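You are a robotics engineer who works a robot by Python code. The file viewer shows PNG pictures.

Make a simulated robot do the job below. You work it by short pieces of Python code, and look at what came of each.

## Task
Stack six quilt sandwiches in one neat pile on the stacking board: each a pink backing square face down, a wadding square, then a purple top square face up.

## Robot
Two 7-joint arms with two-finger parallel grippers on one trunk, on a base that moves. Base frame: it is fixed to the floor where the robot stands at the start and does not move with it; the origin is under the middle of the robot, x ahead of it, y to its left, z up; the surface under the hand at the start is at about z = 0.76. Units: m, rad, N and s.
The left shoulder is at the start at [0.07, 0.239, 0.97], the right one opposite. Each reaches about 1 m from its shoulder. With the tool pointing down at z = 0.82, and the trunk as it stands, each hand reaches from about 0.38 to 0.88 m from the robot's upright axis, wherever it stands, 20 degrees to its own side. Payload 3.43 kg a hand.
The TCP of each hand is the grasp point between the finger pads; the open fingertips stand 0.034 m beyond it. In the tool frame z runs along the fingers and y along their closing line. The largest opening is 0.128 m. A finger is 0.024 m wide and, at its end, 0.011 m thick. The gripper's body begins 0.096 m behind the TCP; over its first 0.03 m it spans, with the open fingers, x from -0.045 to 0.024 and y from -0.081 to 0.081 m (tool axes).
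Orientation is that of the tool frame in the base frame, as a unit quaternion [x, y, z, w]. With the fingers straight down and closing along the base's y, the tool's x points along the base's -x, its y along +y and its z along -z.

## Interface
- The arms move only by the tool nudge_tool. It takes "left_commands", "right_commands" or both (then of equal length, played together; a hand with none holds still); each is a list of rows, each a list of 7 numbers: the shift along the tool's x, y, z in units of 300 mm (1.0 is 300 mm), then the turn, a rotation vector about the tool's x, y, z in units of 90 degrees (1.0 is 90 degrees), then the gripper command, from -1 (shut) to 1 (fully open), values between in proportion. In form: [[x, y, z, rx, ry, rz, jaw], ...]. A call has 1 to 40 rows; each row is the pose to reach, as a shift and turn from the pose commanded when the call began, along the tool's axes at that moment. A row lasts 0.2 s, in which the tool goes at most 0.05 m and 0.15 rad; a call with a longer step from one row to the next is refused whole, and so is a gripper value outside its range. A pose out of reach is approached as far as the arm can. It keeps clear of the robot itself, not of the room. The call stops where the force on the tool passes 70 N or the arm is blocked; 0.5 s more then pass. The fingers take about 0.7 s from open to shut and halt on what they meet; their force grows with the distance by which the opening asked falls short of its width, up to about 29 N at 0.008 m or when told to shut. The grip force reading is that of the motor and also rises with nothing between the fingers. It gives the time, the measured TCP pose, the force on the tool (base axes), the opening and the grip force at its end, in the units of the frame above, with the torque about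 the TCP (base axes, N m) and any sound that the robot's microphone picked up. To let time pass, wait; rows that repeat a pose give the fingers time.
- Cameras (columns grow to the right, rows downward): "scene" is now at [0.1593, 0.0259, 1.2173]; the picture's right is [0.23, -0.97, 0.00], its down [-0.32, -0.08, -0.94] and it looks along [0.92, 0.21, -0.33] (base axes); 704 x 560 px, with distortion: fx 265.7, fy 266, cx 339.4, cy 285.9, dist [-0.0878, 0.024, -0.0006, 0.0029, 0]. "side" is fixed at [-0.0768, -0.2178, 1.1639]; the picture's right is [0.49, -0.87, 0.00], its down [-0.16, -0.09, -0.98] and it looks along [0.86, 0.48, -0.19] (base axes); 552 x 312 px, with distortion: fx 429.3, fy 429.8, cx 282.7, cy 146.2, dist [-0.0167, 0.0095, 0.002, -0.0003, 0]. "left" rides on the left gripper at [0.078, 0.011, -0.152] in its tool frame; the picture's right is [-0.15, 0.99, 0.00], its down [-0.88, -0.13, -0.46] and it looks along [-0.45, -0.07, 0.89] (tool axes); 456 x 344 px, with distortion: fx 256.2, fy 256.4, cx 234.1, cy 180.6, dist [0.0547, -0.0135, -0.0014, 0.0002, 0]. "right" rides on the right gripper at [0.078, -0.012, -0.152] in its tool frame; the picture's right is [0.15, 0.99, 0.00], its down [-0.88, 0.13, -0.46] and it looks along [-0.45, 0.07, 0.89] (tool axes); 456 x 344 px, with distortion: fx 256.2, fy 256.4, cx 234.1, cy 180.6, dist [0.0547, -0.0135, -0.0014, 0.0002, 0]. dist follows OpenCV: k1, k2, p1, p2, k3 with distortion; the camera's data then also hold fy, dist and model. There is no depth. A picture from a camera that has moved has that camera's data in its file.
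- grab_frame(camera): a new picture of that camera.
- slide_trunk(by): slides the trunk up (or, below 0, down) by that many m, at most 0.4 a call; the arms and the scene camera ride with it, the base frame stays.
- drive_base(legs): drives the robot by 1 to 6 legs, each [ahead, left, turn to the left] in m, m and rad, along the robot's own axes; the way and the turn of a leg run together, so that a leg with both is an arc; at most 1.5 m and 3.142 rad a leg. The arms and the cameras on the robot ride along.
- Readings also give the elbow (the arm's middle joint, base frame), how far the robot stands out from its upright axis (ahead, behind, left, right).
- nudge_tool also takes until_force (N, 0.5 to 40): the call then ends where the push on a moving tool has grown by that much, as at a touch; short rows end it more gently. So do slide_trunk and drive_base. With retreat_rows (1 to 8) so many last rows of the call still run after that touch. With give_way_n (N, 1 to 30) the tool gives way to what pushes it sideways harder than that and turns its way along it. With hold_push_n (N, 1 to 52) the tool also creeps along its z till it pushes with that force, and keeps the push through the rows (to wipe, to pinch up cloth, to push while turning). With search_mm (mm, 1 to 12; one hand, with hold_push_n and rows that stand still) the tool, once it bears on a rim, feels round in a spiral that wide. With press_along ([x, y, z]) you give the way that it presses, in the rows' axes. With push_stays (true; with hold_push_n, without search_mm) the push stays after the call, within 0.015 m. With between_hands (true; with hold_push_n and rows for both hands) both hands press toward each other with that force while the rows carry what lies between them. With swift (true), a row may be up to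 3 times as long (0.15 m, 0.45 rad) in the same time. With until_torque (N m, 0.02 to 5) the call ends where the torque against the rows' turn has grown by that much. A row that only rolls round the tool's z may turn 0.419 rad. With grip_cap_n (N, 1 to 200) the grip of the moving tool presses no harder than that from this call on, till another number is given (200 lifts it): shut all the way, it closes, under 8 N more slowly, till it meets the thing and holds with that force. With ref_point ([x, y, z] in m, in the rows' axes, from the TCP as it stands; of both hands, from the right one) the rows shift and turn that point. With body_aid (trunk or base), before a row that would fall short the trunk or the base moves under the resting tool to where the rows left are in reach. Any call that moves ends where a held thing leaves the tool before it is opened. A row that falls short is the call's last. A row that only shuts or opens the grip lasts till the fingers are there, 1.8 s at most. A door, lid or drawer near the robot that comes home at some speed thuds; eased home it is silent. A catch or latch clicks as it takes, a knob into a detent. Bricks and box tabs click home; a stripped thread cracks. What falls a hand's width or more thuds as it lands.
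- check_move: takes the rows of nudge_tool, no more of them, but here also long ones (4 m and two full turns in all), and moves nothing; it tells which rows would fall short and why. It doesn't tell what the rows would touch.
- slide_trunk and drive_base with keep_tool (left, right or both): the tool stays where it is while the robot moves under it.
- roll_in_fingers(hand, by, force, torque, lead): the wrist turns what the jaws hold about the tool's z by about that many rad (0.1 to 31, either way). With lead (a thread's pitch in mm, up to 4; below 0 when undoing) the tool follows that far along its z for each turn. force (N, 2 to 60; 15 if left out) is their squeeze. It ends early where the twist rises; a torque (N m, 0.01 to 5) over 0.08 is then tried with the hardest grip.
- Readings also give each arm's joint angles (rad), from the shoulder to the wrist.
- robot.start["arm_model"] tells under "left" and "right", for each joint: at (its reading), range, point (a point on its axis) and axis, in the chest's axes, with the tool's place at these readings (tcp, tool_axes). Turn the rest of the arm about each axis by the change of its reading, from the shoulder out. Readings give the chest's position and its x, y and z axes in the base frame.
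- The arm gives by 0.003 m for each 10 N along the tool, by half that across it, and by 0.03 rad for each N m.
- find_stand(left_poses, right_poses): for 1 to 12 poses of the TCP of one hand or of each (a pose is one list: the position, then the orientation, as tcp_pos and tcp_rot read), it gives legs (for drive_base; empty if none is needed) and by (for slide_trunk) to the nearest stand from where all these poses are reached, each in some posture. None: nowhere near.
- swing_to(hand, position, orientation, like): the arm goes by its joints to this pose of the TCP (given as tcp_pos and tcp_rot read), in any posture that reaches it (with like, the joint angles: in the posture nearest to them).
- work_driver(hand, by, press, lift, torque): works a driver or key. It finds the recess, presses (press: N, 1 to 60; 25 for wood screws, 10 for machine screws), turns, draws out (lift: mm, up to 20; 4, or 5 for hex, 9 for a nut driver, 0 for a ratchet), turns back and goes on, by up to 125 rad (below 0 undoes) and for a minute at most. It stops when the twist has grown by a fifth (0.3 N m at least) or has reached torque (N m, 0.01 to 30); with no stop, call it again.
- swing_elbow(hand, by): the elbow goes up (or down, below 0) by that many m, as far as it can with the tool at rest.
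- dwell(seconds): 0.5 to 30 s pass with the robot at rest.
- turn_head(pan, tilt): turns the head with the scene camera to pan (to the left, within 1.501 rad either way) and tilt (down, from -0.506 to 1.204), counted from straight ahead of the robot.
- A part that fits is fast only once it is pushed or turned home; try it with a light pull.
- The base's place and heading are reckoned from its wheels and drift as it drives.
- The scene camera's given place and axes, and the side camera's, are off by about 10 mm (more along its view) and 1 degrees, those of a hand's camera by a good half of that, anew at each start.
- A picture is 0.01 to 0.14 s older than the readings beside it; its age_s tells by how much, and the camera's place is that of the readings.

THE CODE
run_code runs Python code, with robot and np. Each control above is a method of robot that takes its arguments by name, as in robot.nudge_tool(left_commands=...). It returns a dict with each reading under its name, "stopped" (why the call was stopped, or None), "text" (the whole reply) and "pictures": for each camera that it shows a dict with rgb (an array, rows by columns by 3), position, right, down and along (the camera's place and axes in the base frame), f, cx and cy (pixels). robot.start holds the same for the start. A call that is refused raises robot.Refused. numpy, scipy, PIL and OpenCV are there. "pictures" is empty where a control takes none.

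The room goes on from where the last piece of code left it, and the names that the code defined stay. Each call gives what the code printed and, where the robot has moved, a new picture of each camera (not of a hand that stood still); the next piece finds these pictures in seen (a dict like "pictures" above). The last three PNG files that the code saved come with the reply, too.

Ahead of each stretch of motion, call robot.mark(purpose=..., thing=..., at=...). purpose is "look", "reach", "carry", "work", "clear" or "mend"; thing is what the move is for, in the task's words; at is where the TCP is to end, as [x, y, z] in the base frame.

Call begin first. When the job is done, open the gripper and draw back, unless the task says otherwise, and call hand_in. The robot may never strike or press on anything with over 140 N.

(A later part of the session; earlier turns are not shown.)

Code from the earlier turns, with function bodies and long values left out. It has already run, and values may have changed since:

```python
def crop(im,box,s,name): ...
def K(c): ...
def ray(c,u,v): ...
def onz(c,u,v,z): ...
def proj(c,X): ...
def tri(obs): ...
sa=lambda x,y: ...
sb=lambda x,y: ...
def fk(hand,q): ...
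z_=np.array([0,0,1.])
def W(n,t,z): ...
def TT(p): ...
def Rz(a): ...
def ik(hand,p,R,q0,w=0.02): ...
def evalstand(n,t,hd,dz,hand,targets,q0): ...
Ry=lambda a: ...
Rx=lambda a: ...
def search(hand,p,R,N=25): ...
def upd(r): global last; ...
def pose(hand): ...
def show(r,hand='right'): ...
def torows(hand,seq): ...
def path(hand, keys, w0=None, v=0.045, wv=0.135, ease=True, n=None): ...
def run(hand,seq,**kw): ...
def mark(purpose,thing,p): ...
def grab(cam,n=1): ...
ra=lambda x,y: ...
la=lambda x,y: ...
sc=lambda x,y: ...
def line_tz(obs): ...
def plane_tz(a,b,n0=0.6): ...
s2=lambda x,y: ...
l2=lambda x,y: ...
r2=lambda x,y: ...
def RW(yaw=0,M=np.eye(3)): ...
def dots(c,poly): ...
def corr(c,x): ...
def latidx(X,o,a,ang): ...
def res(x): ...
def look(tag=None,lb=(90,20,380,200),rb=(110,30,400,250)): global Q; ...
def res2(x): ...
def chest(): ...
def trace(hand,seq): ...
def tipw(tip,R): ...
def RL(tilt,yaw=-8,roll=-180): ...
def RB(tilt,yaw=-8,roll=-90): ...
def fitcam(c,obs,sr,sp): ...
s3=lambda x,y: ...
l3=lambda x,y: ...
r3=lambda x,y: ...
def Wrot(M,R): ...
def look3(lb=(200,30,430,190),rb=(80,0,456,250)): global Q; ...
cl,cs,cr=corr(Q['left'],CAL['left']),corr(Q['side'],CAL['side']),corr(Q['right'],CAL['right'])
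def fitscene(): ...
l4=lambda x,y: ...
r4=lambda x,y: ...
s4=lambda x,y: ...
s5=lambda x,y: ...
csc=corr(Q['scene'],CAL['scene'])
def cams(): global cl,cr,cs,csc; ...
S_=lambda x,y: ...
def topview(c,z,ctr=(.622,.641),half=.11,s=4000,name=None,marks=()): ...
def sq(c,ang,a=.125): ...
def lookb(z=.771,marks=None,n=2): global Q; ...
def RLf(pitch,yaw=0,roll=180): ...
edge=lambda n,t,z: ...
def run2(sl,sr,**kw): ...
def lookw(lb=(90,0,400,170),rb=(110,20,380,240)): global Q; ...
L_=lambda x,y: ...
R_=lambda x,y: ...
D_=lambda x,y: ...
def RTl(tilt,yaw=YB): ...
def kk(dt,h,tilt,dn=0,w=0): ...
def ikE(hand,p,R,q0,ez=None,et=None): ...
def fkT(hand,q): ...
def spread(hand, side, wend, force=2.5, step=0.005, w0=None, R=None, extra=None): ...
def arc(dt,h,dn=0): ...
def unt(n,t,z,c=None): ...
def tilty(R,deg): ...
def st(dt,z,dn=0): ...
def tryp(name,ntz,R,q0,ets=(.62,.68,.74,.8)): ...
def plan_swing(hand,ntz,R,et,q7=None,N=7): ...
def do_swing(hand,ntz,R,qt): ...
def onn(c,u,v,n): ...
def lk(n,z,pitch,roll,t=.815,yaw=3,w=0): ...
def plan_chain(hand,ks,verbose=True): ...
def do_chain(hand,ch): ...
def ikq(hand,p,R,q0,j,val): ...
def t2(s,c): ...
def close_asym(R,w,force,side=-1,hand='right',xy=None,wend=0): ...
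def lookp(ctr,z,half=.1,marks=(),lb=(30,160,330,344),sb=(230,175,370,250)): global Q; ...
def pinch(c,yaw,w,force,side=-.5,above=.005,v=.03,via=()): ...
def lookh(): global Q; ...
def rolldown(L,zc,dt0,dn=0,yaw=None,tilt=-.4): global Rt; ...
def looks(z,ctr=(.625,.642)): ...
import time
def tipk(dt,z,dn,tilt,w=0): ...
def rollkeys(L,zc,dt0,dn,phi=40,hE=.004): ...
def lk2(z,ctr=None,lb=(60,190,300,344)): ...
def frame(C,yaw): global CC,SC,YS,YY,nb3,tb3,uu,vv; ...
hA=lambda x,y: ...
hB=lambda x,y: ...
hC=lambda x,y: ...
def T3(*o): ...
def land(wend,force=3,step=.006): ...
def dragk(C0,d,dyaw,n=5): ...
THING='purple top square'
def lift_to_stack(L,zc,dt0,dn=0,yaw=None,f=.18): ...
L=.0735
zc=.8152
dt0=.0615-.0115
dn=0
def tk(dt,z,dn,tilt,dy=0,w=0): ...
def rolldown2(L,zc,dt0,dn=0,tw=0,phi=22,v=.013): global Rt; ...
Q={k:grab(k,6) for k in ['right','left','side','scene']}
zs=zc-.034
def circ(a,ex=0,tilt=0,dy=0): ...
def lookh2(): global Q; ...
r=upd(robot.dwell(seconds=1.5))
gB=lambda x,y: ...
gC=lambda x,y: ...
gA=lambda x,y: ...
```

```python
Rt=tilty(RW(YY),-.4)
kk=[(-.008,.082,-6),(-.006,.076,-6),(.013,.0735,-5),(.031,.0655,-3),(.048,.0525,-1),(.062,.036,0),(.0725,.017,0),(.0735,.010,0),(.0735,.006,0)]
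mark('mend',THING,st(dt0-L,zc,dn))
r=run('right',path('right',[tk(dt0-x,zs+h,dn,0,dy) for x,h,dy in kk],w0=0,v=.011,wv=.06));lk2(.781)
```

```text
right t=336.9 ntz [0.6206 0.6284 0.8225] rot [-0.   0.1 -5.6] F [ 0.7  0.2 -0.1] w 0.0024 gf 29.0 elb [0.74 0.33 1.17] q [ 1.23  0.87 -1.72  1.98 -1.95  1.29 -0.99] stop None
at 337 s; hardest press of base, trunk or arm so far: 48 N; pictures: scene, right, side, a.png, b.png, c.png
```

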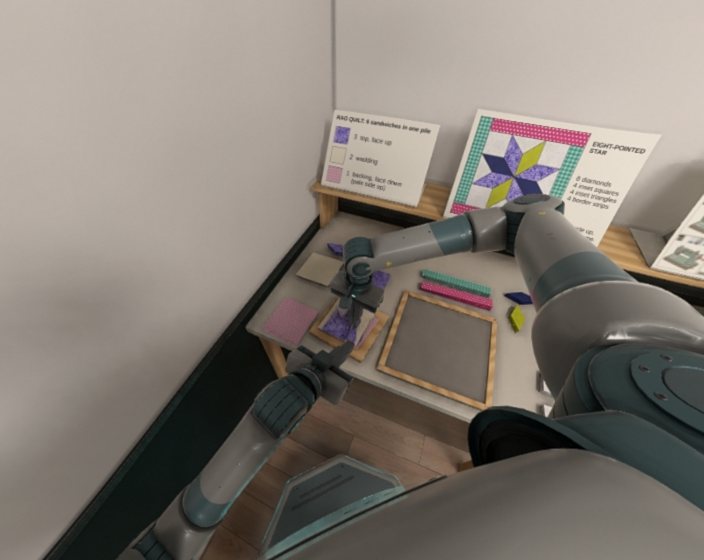

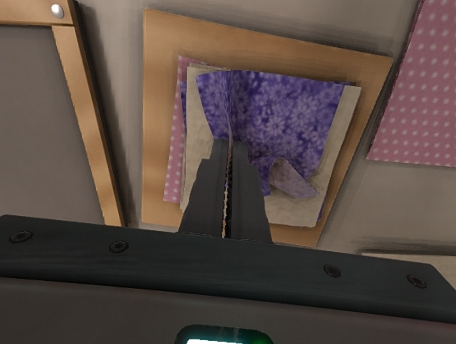

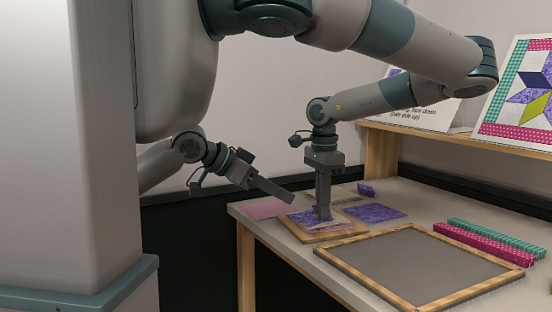

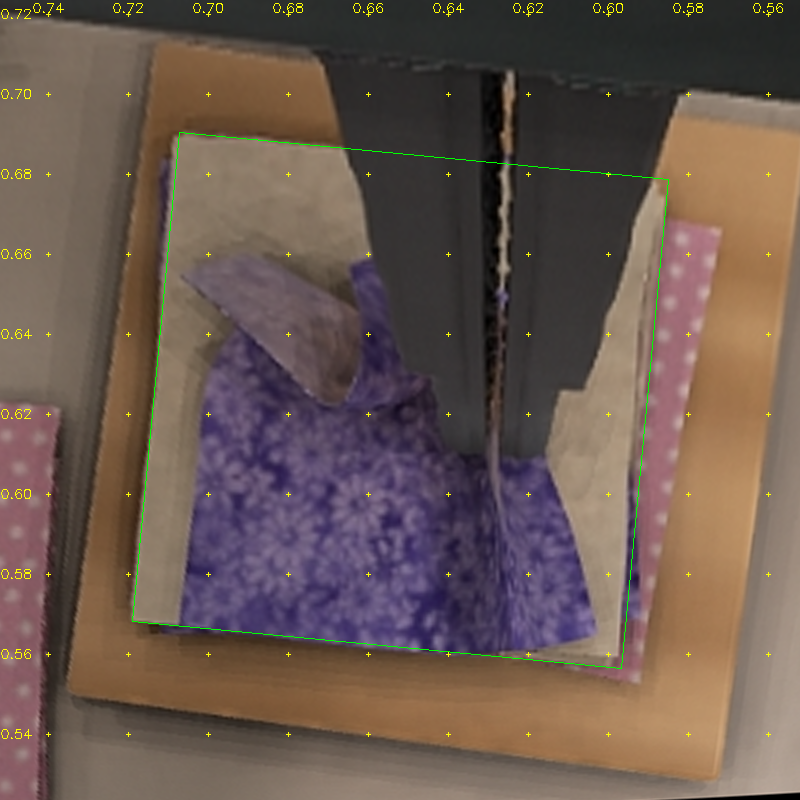

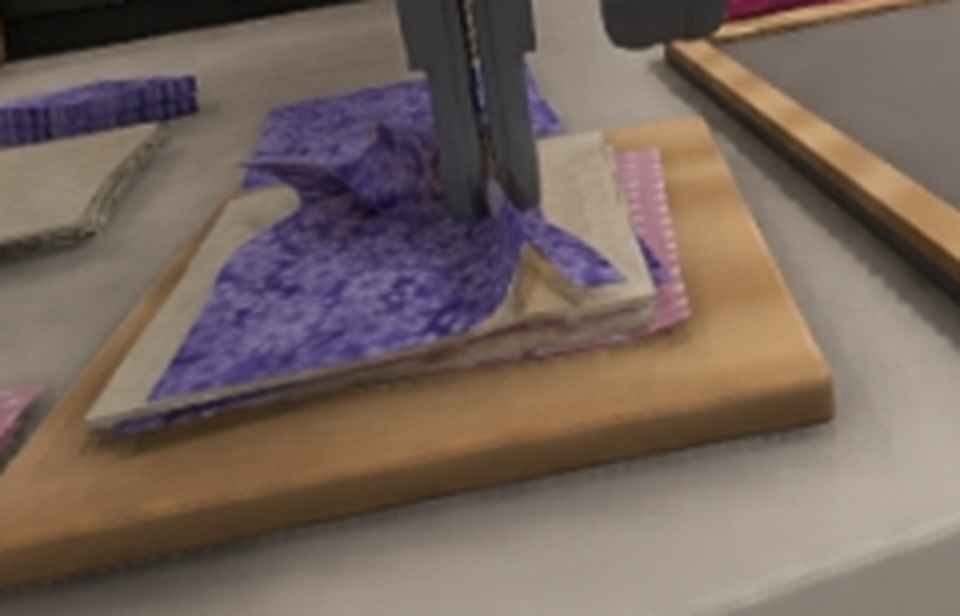

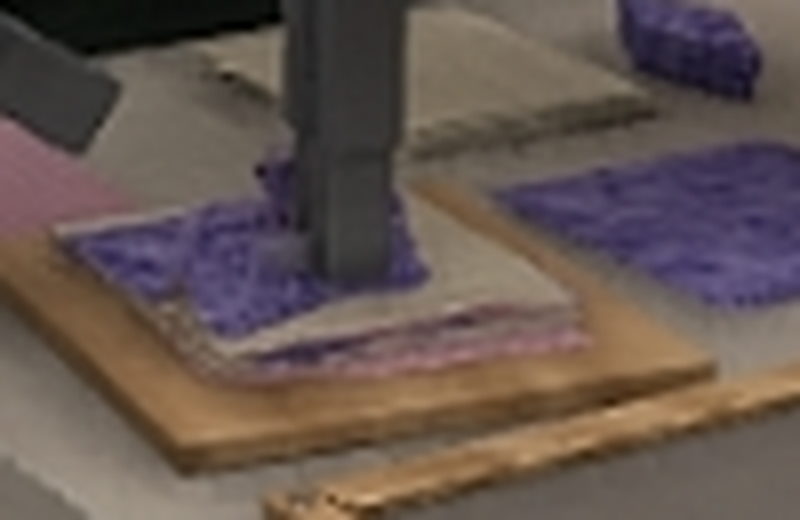

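```python
r=land(.041,step=.005);lk2(.781)
```

```text
right t=338.1 ntz [0.6212 0.6298 0.8159] rot [-0.2  0.2 -5.6] F [-0.5  0.5  0.7] w 0.0024 gf 29.0 elb [0.74 0.33 1.16] q [ 1.22  0.87 -1.73  1.96 -1.96  1.28 -1.  ] stop stopped in row 1 (right hand): the force on the tool changed by as much as was asked; the commanded pose now lies on the row's line, as far along as the tool got
contact 0.8159 expected 0.8152
right t=340.6 ntz [0.619  0.6099 0.8148] rot [-0.2 -0.4 -5.3] F [-0.2  1.1  2.7] w 0.0408 gf 0.1 elb [0.74 0.31 1.16] q [ 1.21  0.9  -1.73  2.01 -1.98  1.28 -0.98] stop None
at 341 s; hardest press of base, trunk or arm so far: 48 N; pictures: scene, right, side, a.png, b.png, c.png
```

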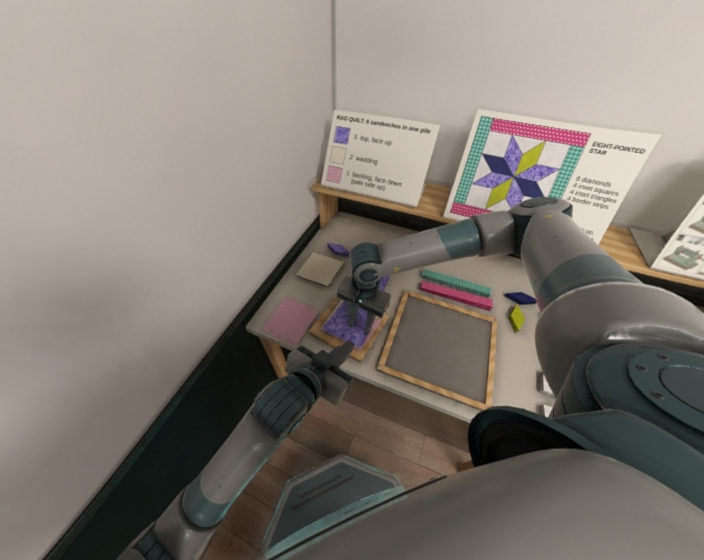

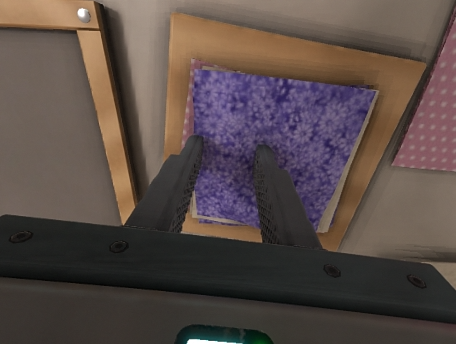

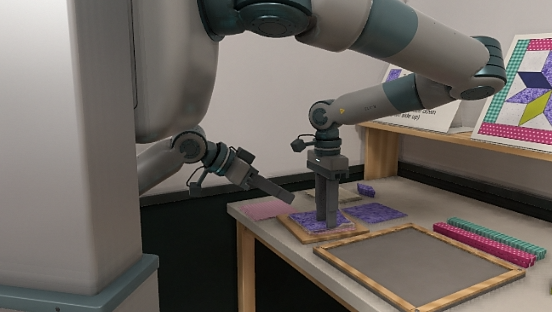

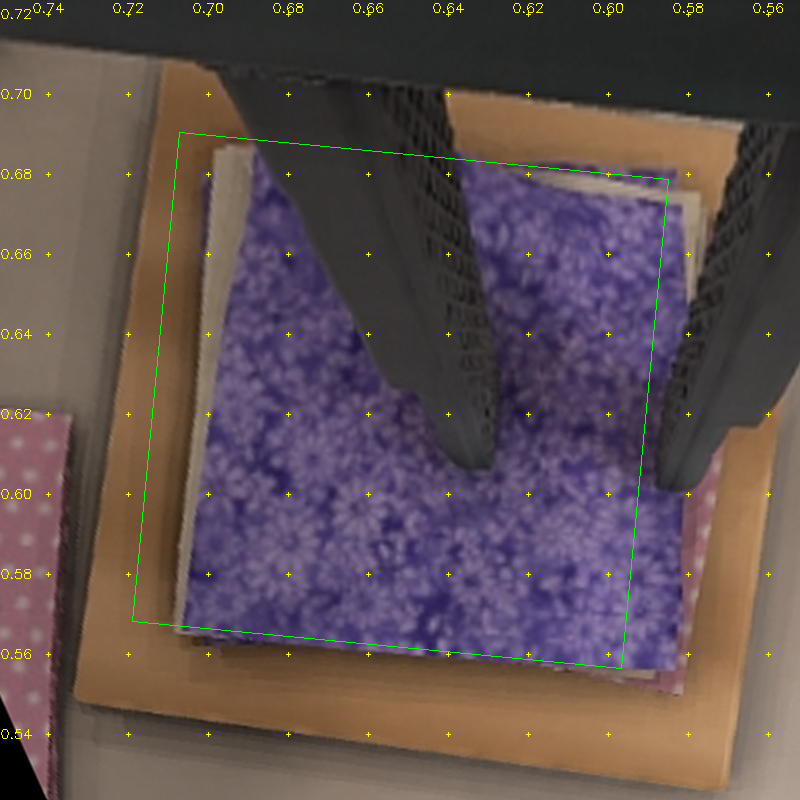

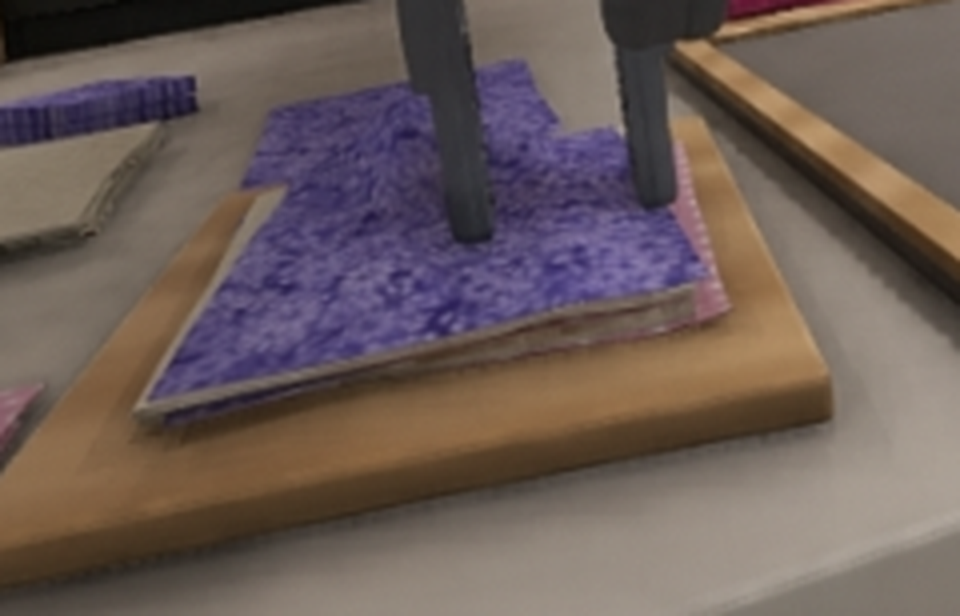

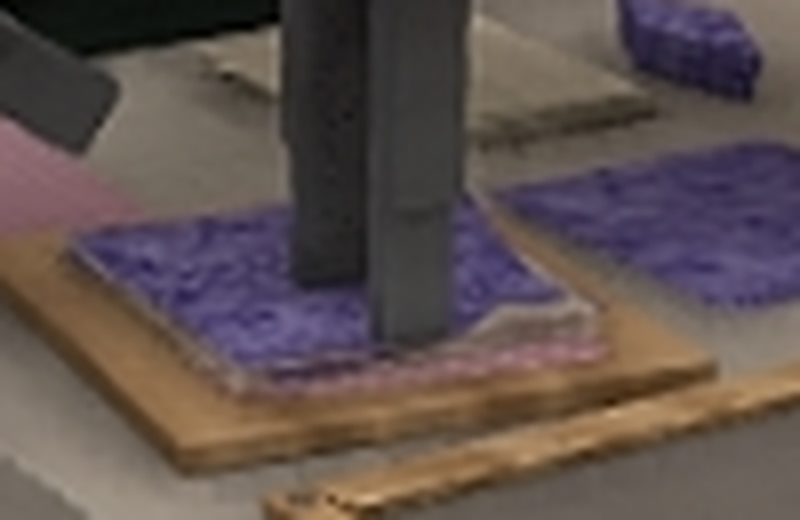

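```python
seq=dragk((.621,.641),(.003,.012),-.5,n=4);mark('work','pile of sandwiches',seq[-1][0])
r=run('right',seq,hold_push_n=2.5)
frame((.624,.653),-5.5)
p,R=pose('right');e=W(.668,.652,.833);mark('work',THING,W(.668,.652,.815))
r=run('right',path('right',[(p+z_*.014,R,.043),((p+e)/2+z_*.013,R,.052),(e,R,.06)],v=.02));lk2(.781)
```

```text
right t=342.0 ntz [0.6215 0.6213 0.8146] rot [-0.5 -0.3 -5.8] F [-0.1 -1.   3.1] w 0.0408 gf 0.1 elb [0.74 0.32 1.16] q [ 1.22  0.88 -1.73  1.98 -1.96  1.29 -0.99] stop None
right t=343.8 ntz [0.6683 0.6527 0.8323] rot [-0.5 -0.3 -5.8] F [0.3 0.3 0. ] w 0.0601 gf 0.1 elb [0.74 0.34 1.17] q [ 1.26  0.86 -1.69  1.83 -1.87  1.3  -1.13] stop None
at 344 s; hardest press of base, trunk or arm so far: 48 N; pictures: scene, right, side, a.png, b.png, c.png
```

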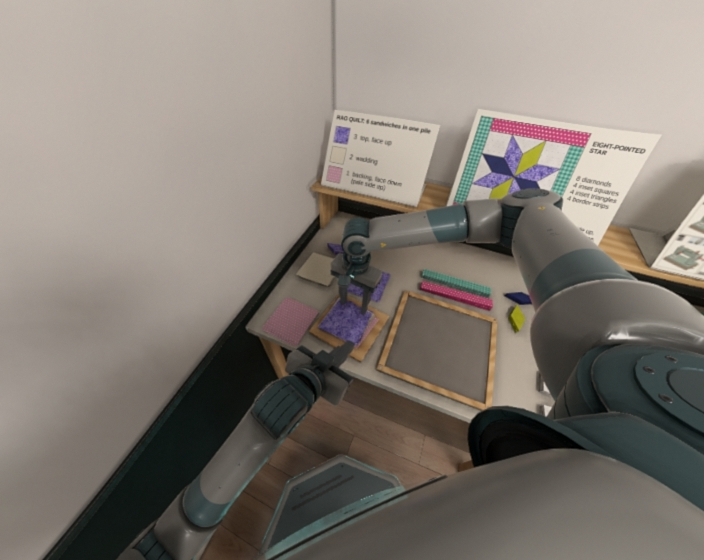

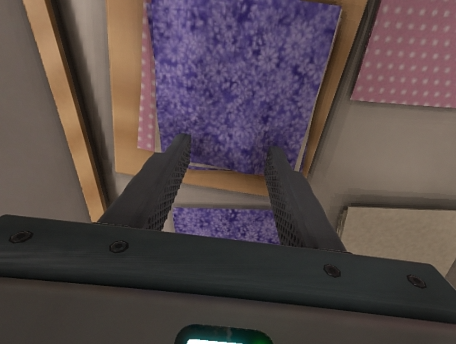

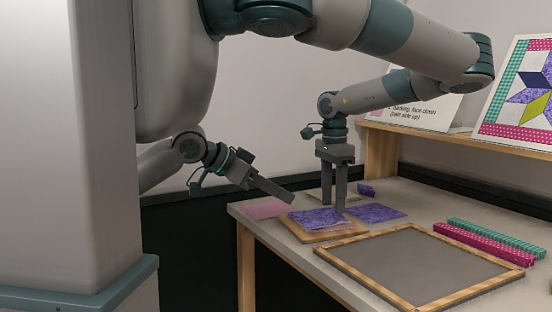

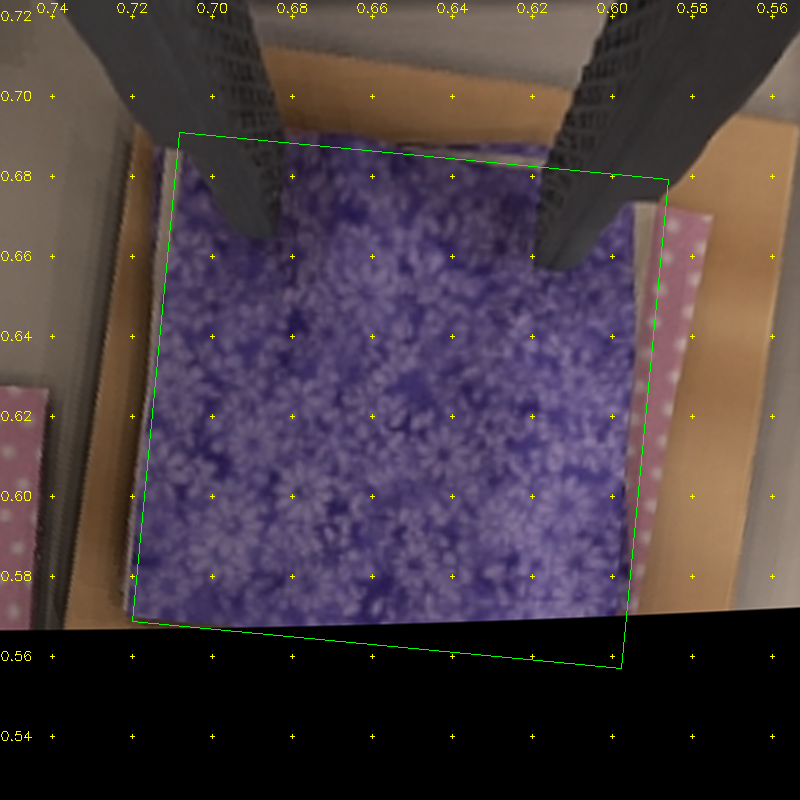

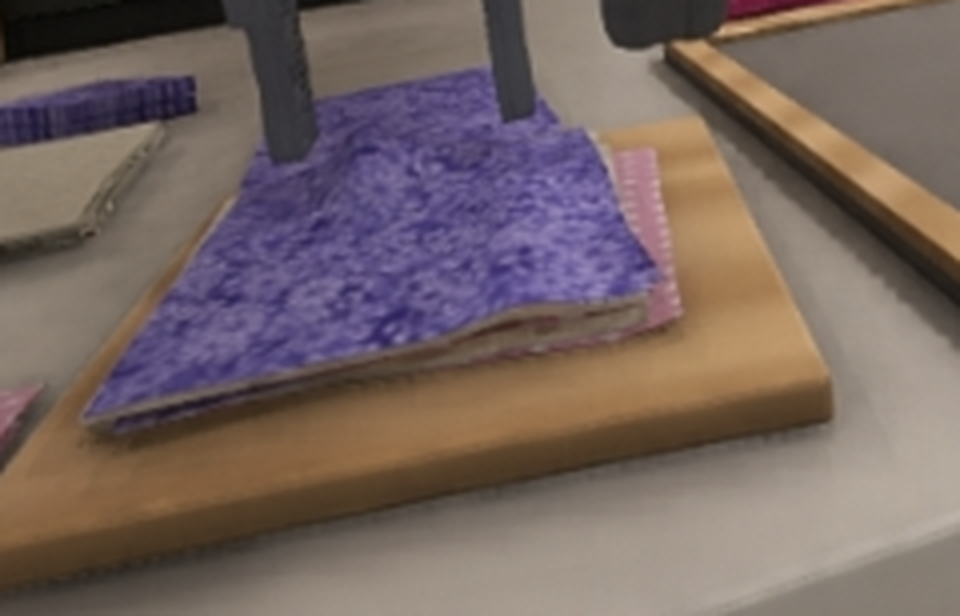

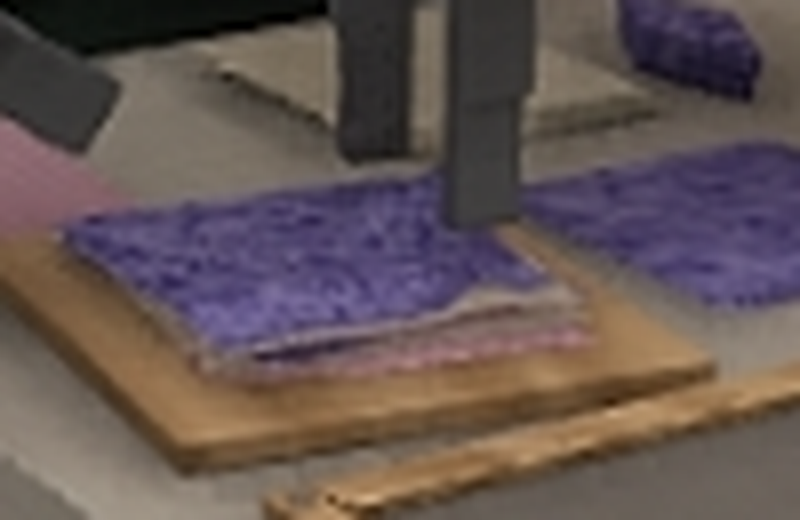

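```python
R=RW(YY);e=W(.672,.659,.8145)
r=run('right',path('right',[(e+z_*.006,R,.06)],v=.02))
r=run('right',[(e-z_*.005,R,.06)],until_force=1.5)
p,_=pose('right')
r=run('right',[(p,R,w) for w in (.064,.068,.071)],hold_push_n=2.5);lk2(.781)
```

```text
right t=344.7 ntz [0.672  0.6583 0.8213] rot [-0.1  0.2 -5.2] F [-0.5  0.5 -0.6] w 0.0601 gf 0.0 elb [0.74 0.35 1.17] q [ 1.24  0.84 -1.69  1.79 -1.87  1.28 -1.16] stop None
right t=345.9 ntz [0.6719 0.6576 0.8153] rot [ 0.   0.  -5.6] F [-0.3 -0.4  1.6] w 0.0599 gf 0.0 elb [0.74 0.35 1.17] q [ 1.23  0.84 -1.69  1.79 -1.88  1.27 -1.16] stop stopped in row 1 (right hand): the force on the tool changed by as much as was asked; the commanded pose now lies on the row's line, as far along as the tool got
right t=346.7 ntz [0.672  0.6578 0.8149] rot [ 0.2 -0.3 -5.6] F [ 0.3 -0.1  2.1] w 0.0713 gf 0.0 elb [0.74 0.34 1.16] q [ 1.23  0.84 -1.69  1.79 -1.89  1.26 -1.15] stop None
at 347 s; hardest press of base, trunk or arm so far: 48 N; pictures: scene, right, side, a.png, b.png, c.png
```

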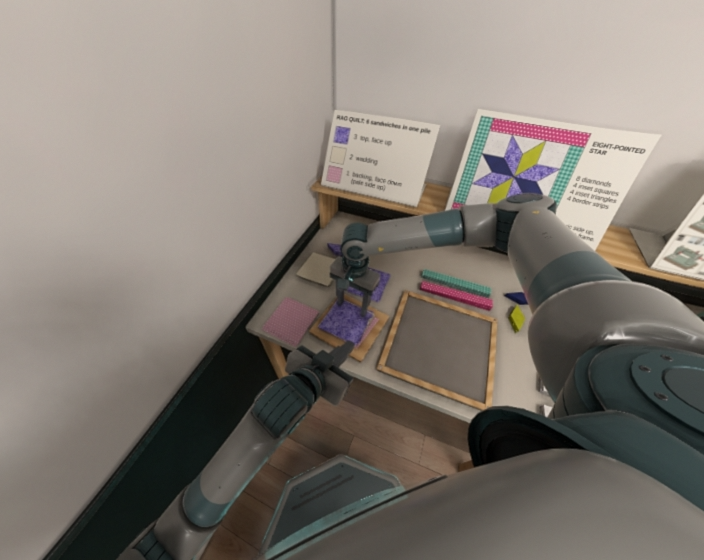

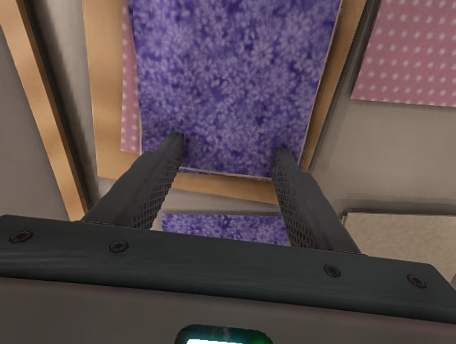

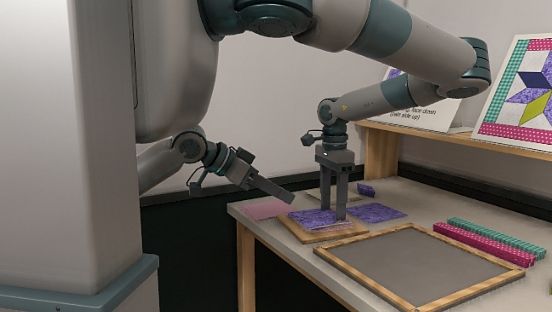

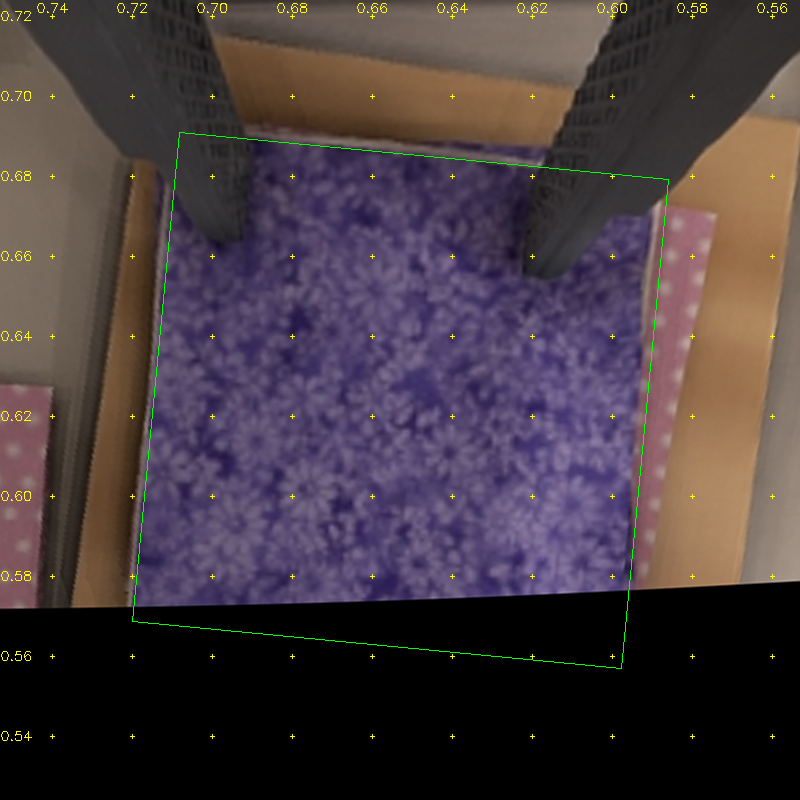

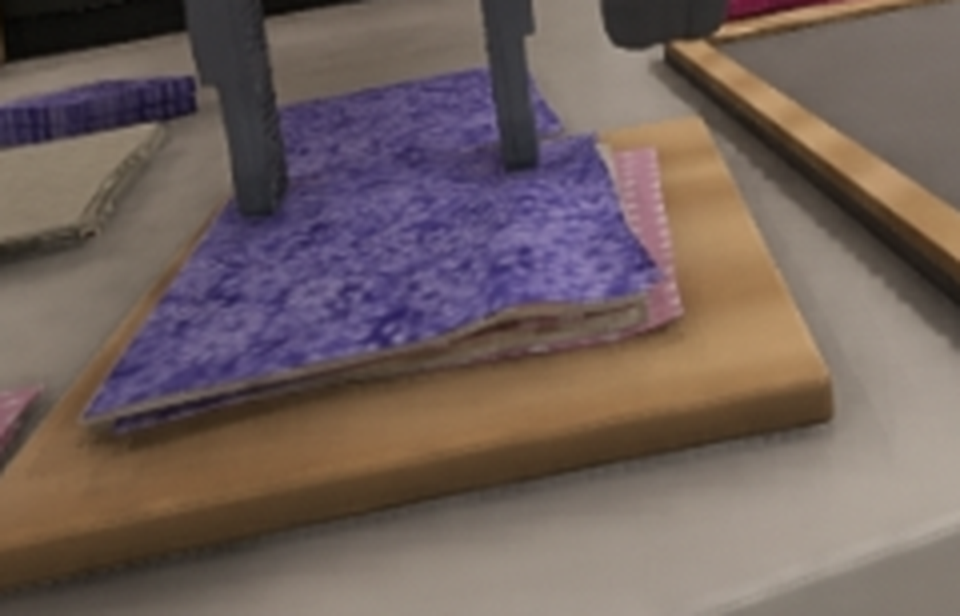

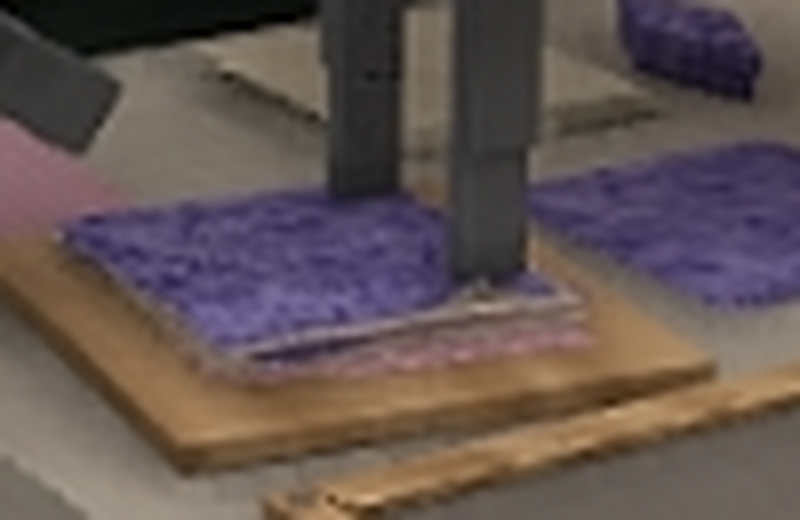

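```python
THING='pink backing square'
p,R=pose('right');e=W(.566,.782,.845)
mark('reach',THING,W(.566,.782,.7975))
r=run('right',path('right',[(p+z_*.022,R,.068),(W(.62,.72,.852),RW(-4),.05),(e,RW(-3),.042)],v=.035));lookp((.567,.805),.764,lb=(0,170,300,344))
```

```text
right t=349.1 ntz [0.5666 0.7822 0.8454] rot [-0.1 -0.  -2.9] F [-0.5 -0.5  0.3] w 0.042 gf 0.0 elb [0.7  0.48 1.16] q [ 1.29  0.51 -1.66  1.7  -1.85  1.38 -0.99] stop None
at 349 s; hardest press of base, trunk or arm so far: 48 N; pictures: scene, right, side, a.png, b.png, c.png
```

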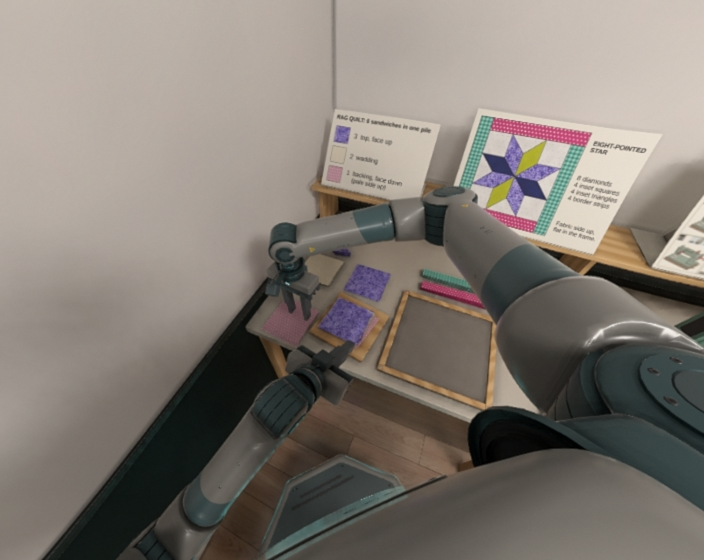

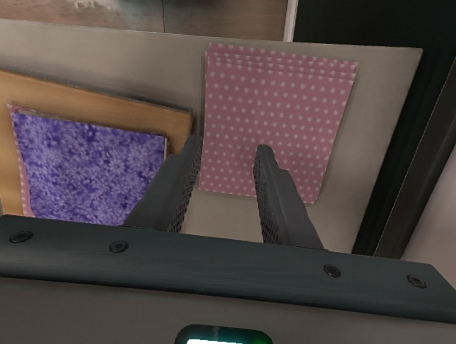

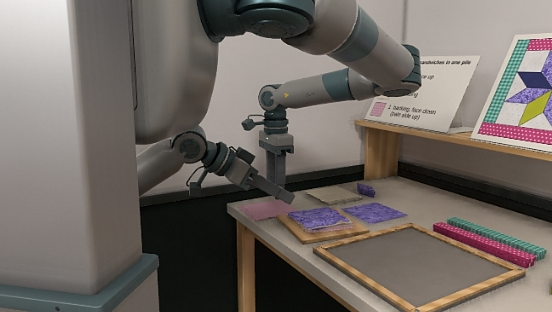

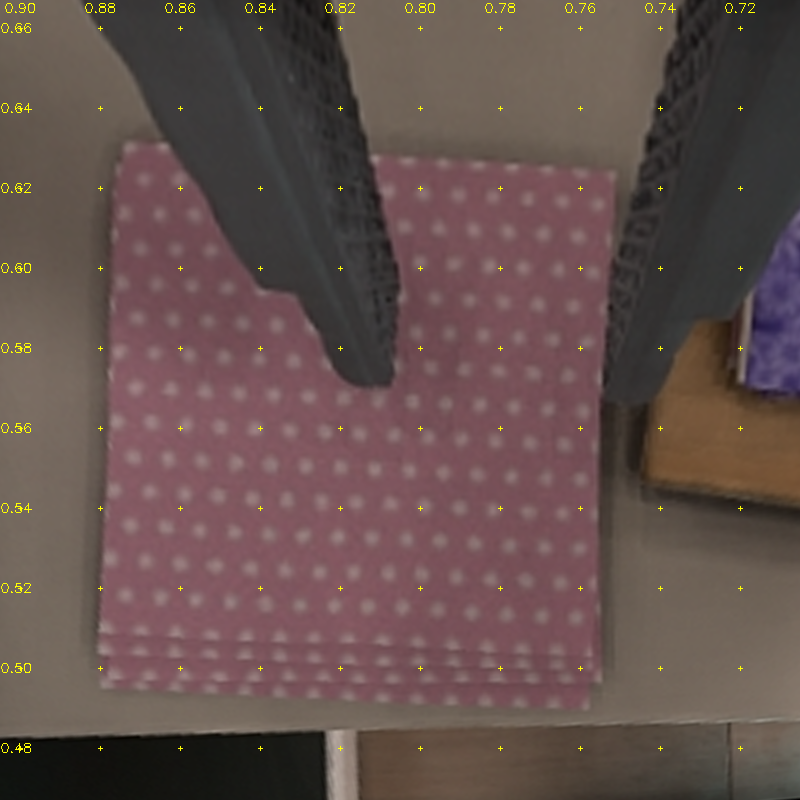

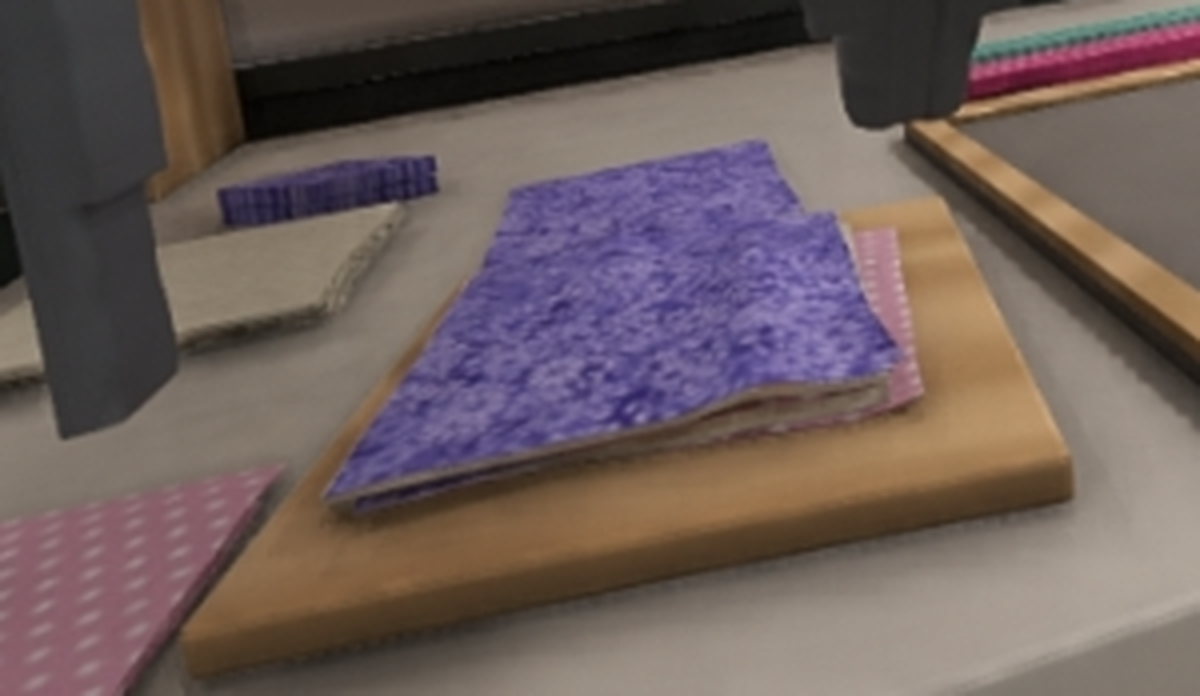

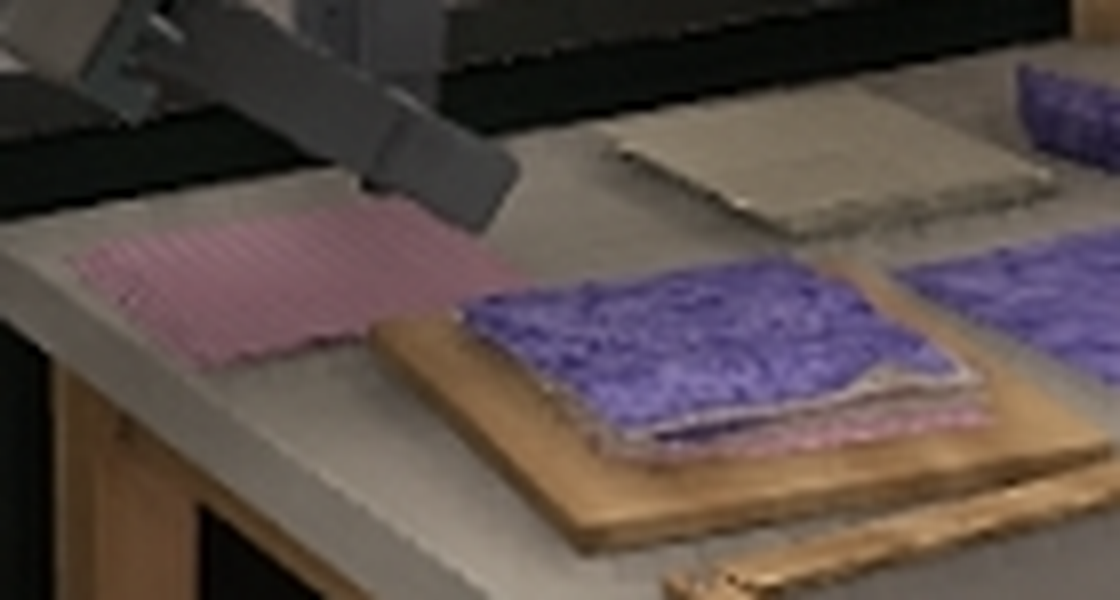

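```python
r=pinch((.5655,.789,.7972),-3,.042,3.2,side=-.5)
lookp((.567,.805),.764,lb=(0,170,300,344))
```

```text
right t=350.2 ntz [0.5655 0.7899 0.8023] rot [-0.3  0.2 -2.9] F [-0.4  0.  -0.3] w 0.042 gf 0.1 elb [0.69 0.49 1.13] q [ 1.23  0.48 -1.68  1.61 -1.89  1.33 -1.02] stop None
right t=351.3 ntz [0.5643 0.7895 0.7973] rot [-0.   0.1 -2.9] F [ 0.4 -0.7  0.9] w 0.042 gf 0.0 elb [0.69 0.49 1.13] q [ 1.22  0.48 -1.68  1.61 -1.9   1.32 -1.02] stop stopped in row 1 (right hand): the force on the tool changed by as much as was asked; the commanded pose now lies on the row's line, as far along as the tool got
right t=353.7 ntz [0.5663 0.7974 0.7976] rot [ 0.1  0.1 -3.3] F [-0.4 -0.7  2.3] w 0.002 gf 29.5 elb [0.69 0.5  1.13] q [ 1.23  0.46 -1.68  1.57 -1.89  1.32 -1.03] stop None
at 354 s; hardest press of base, trunk or arm so far: 48 N; pictures: scene, right, side, a.png, b.png, c.png
```

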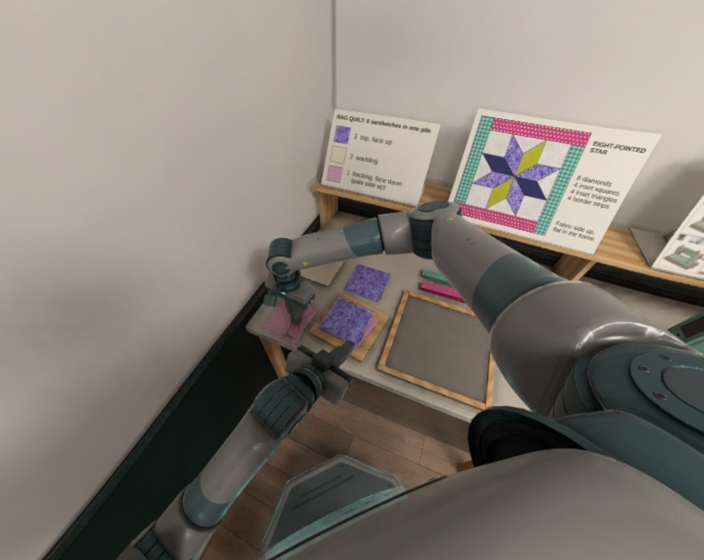

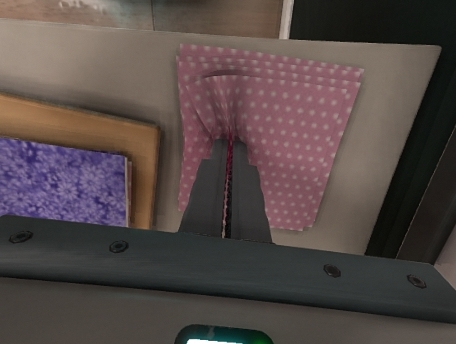

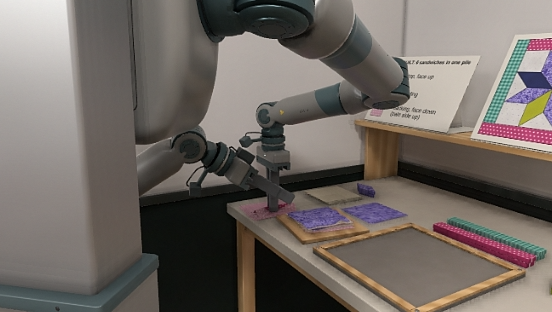

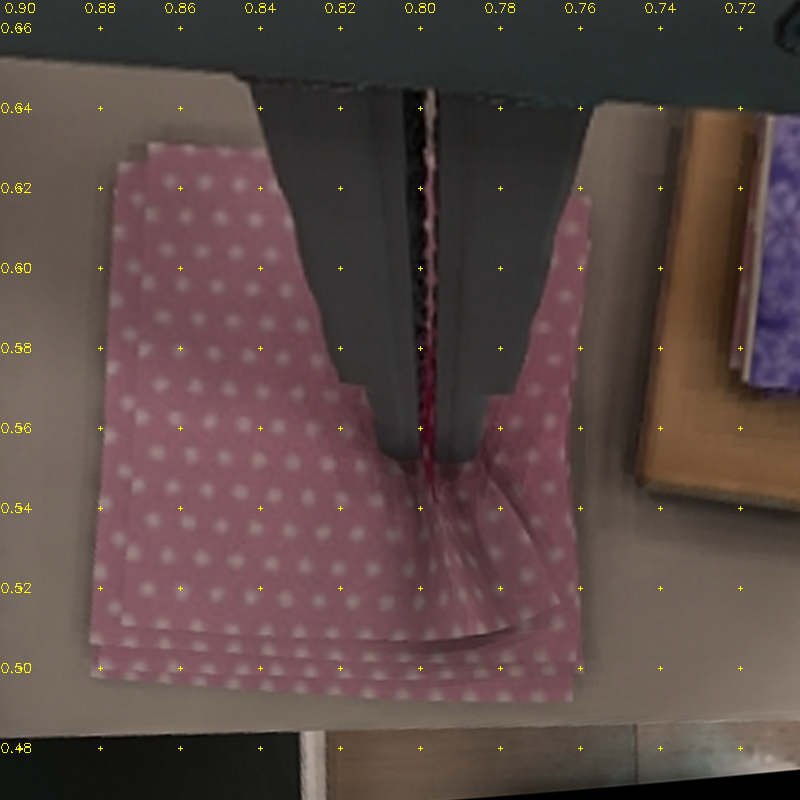

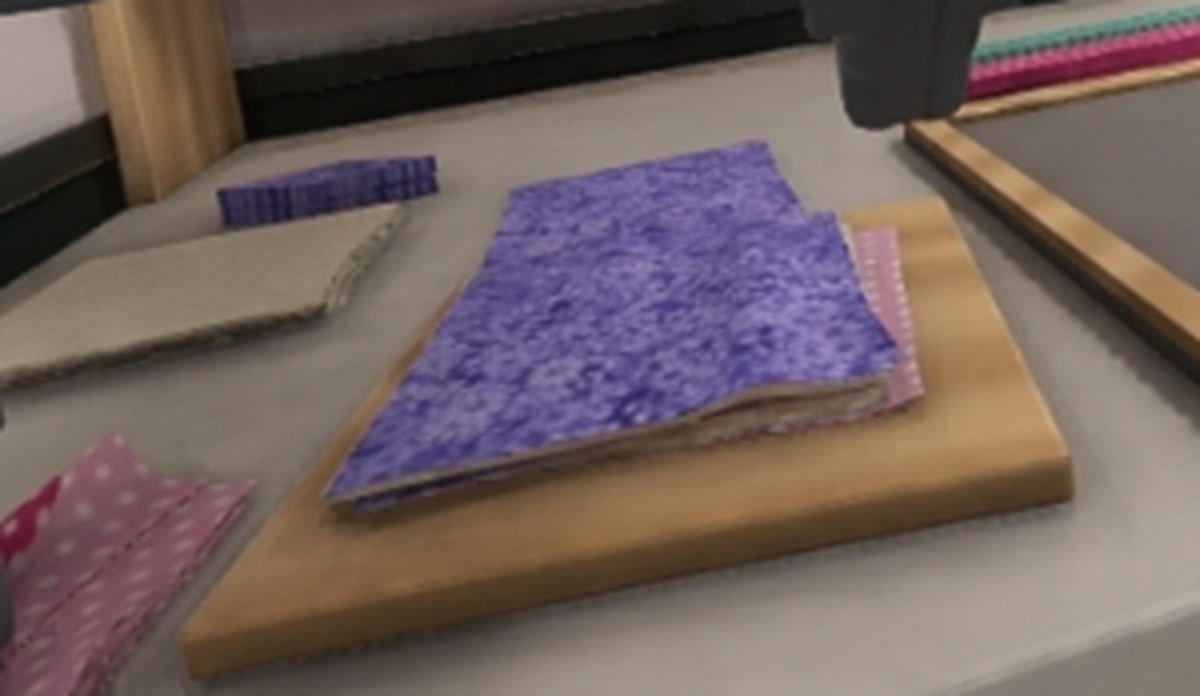

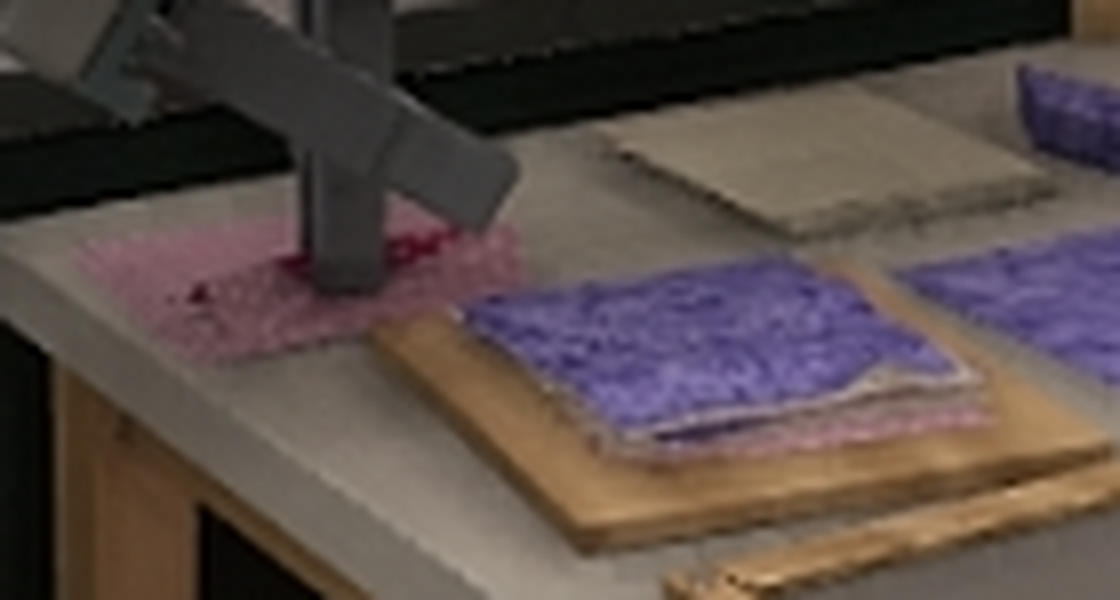

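```python
L=.0738;zc=.8167;dt0=.0615-.011;dn=0
r=lift_to_stack(L,zc,dt0+.001,dn,YY);lookh()
```

```text
right t=356.1 ntz [0.6287 0.7057 0.9025] rot [ 0.  -0.1 -5.3] F [-0.8  0.3 -0.1] w 0.002 gf 29.5 elb [0.74 0.39 1.19] q [ 1.35  0.75 -1.61  1.87 -1.79  1.44 -1.03] stop None
at 356 s; hardest press of base, trunk or arm so far: 48 N; pictures: scene, right, side, a.png, b.png, c.png
```

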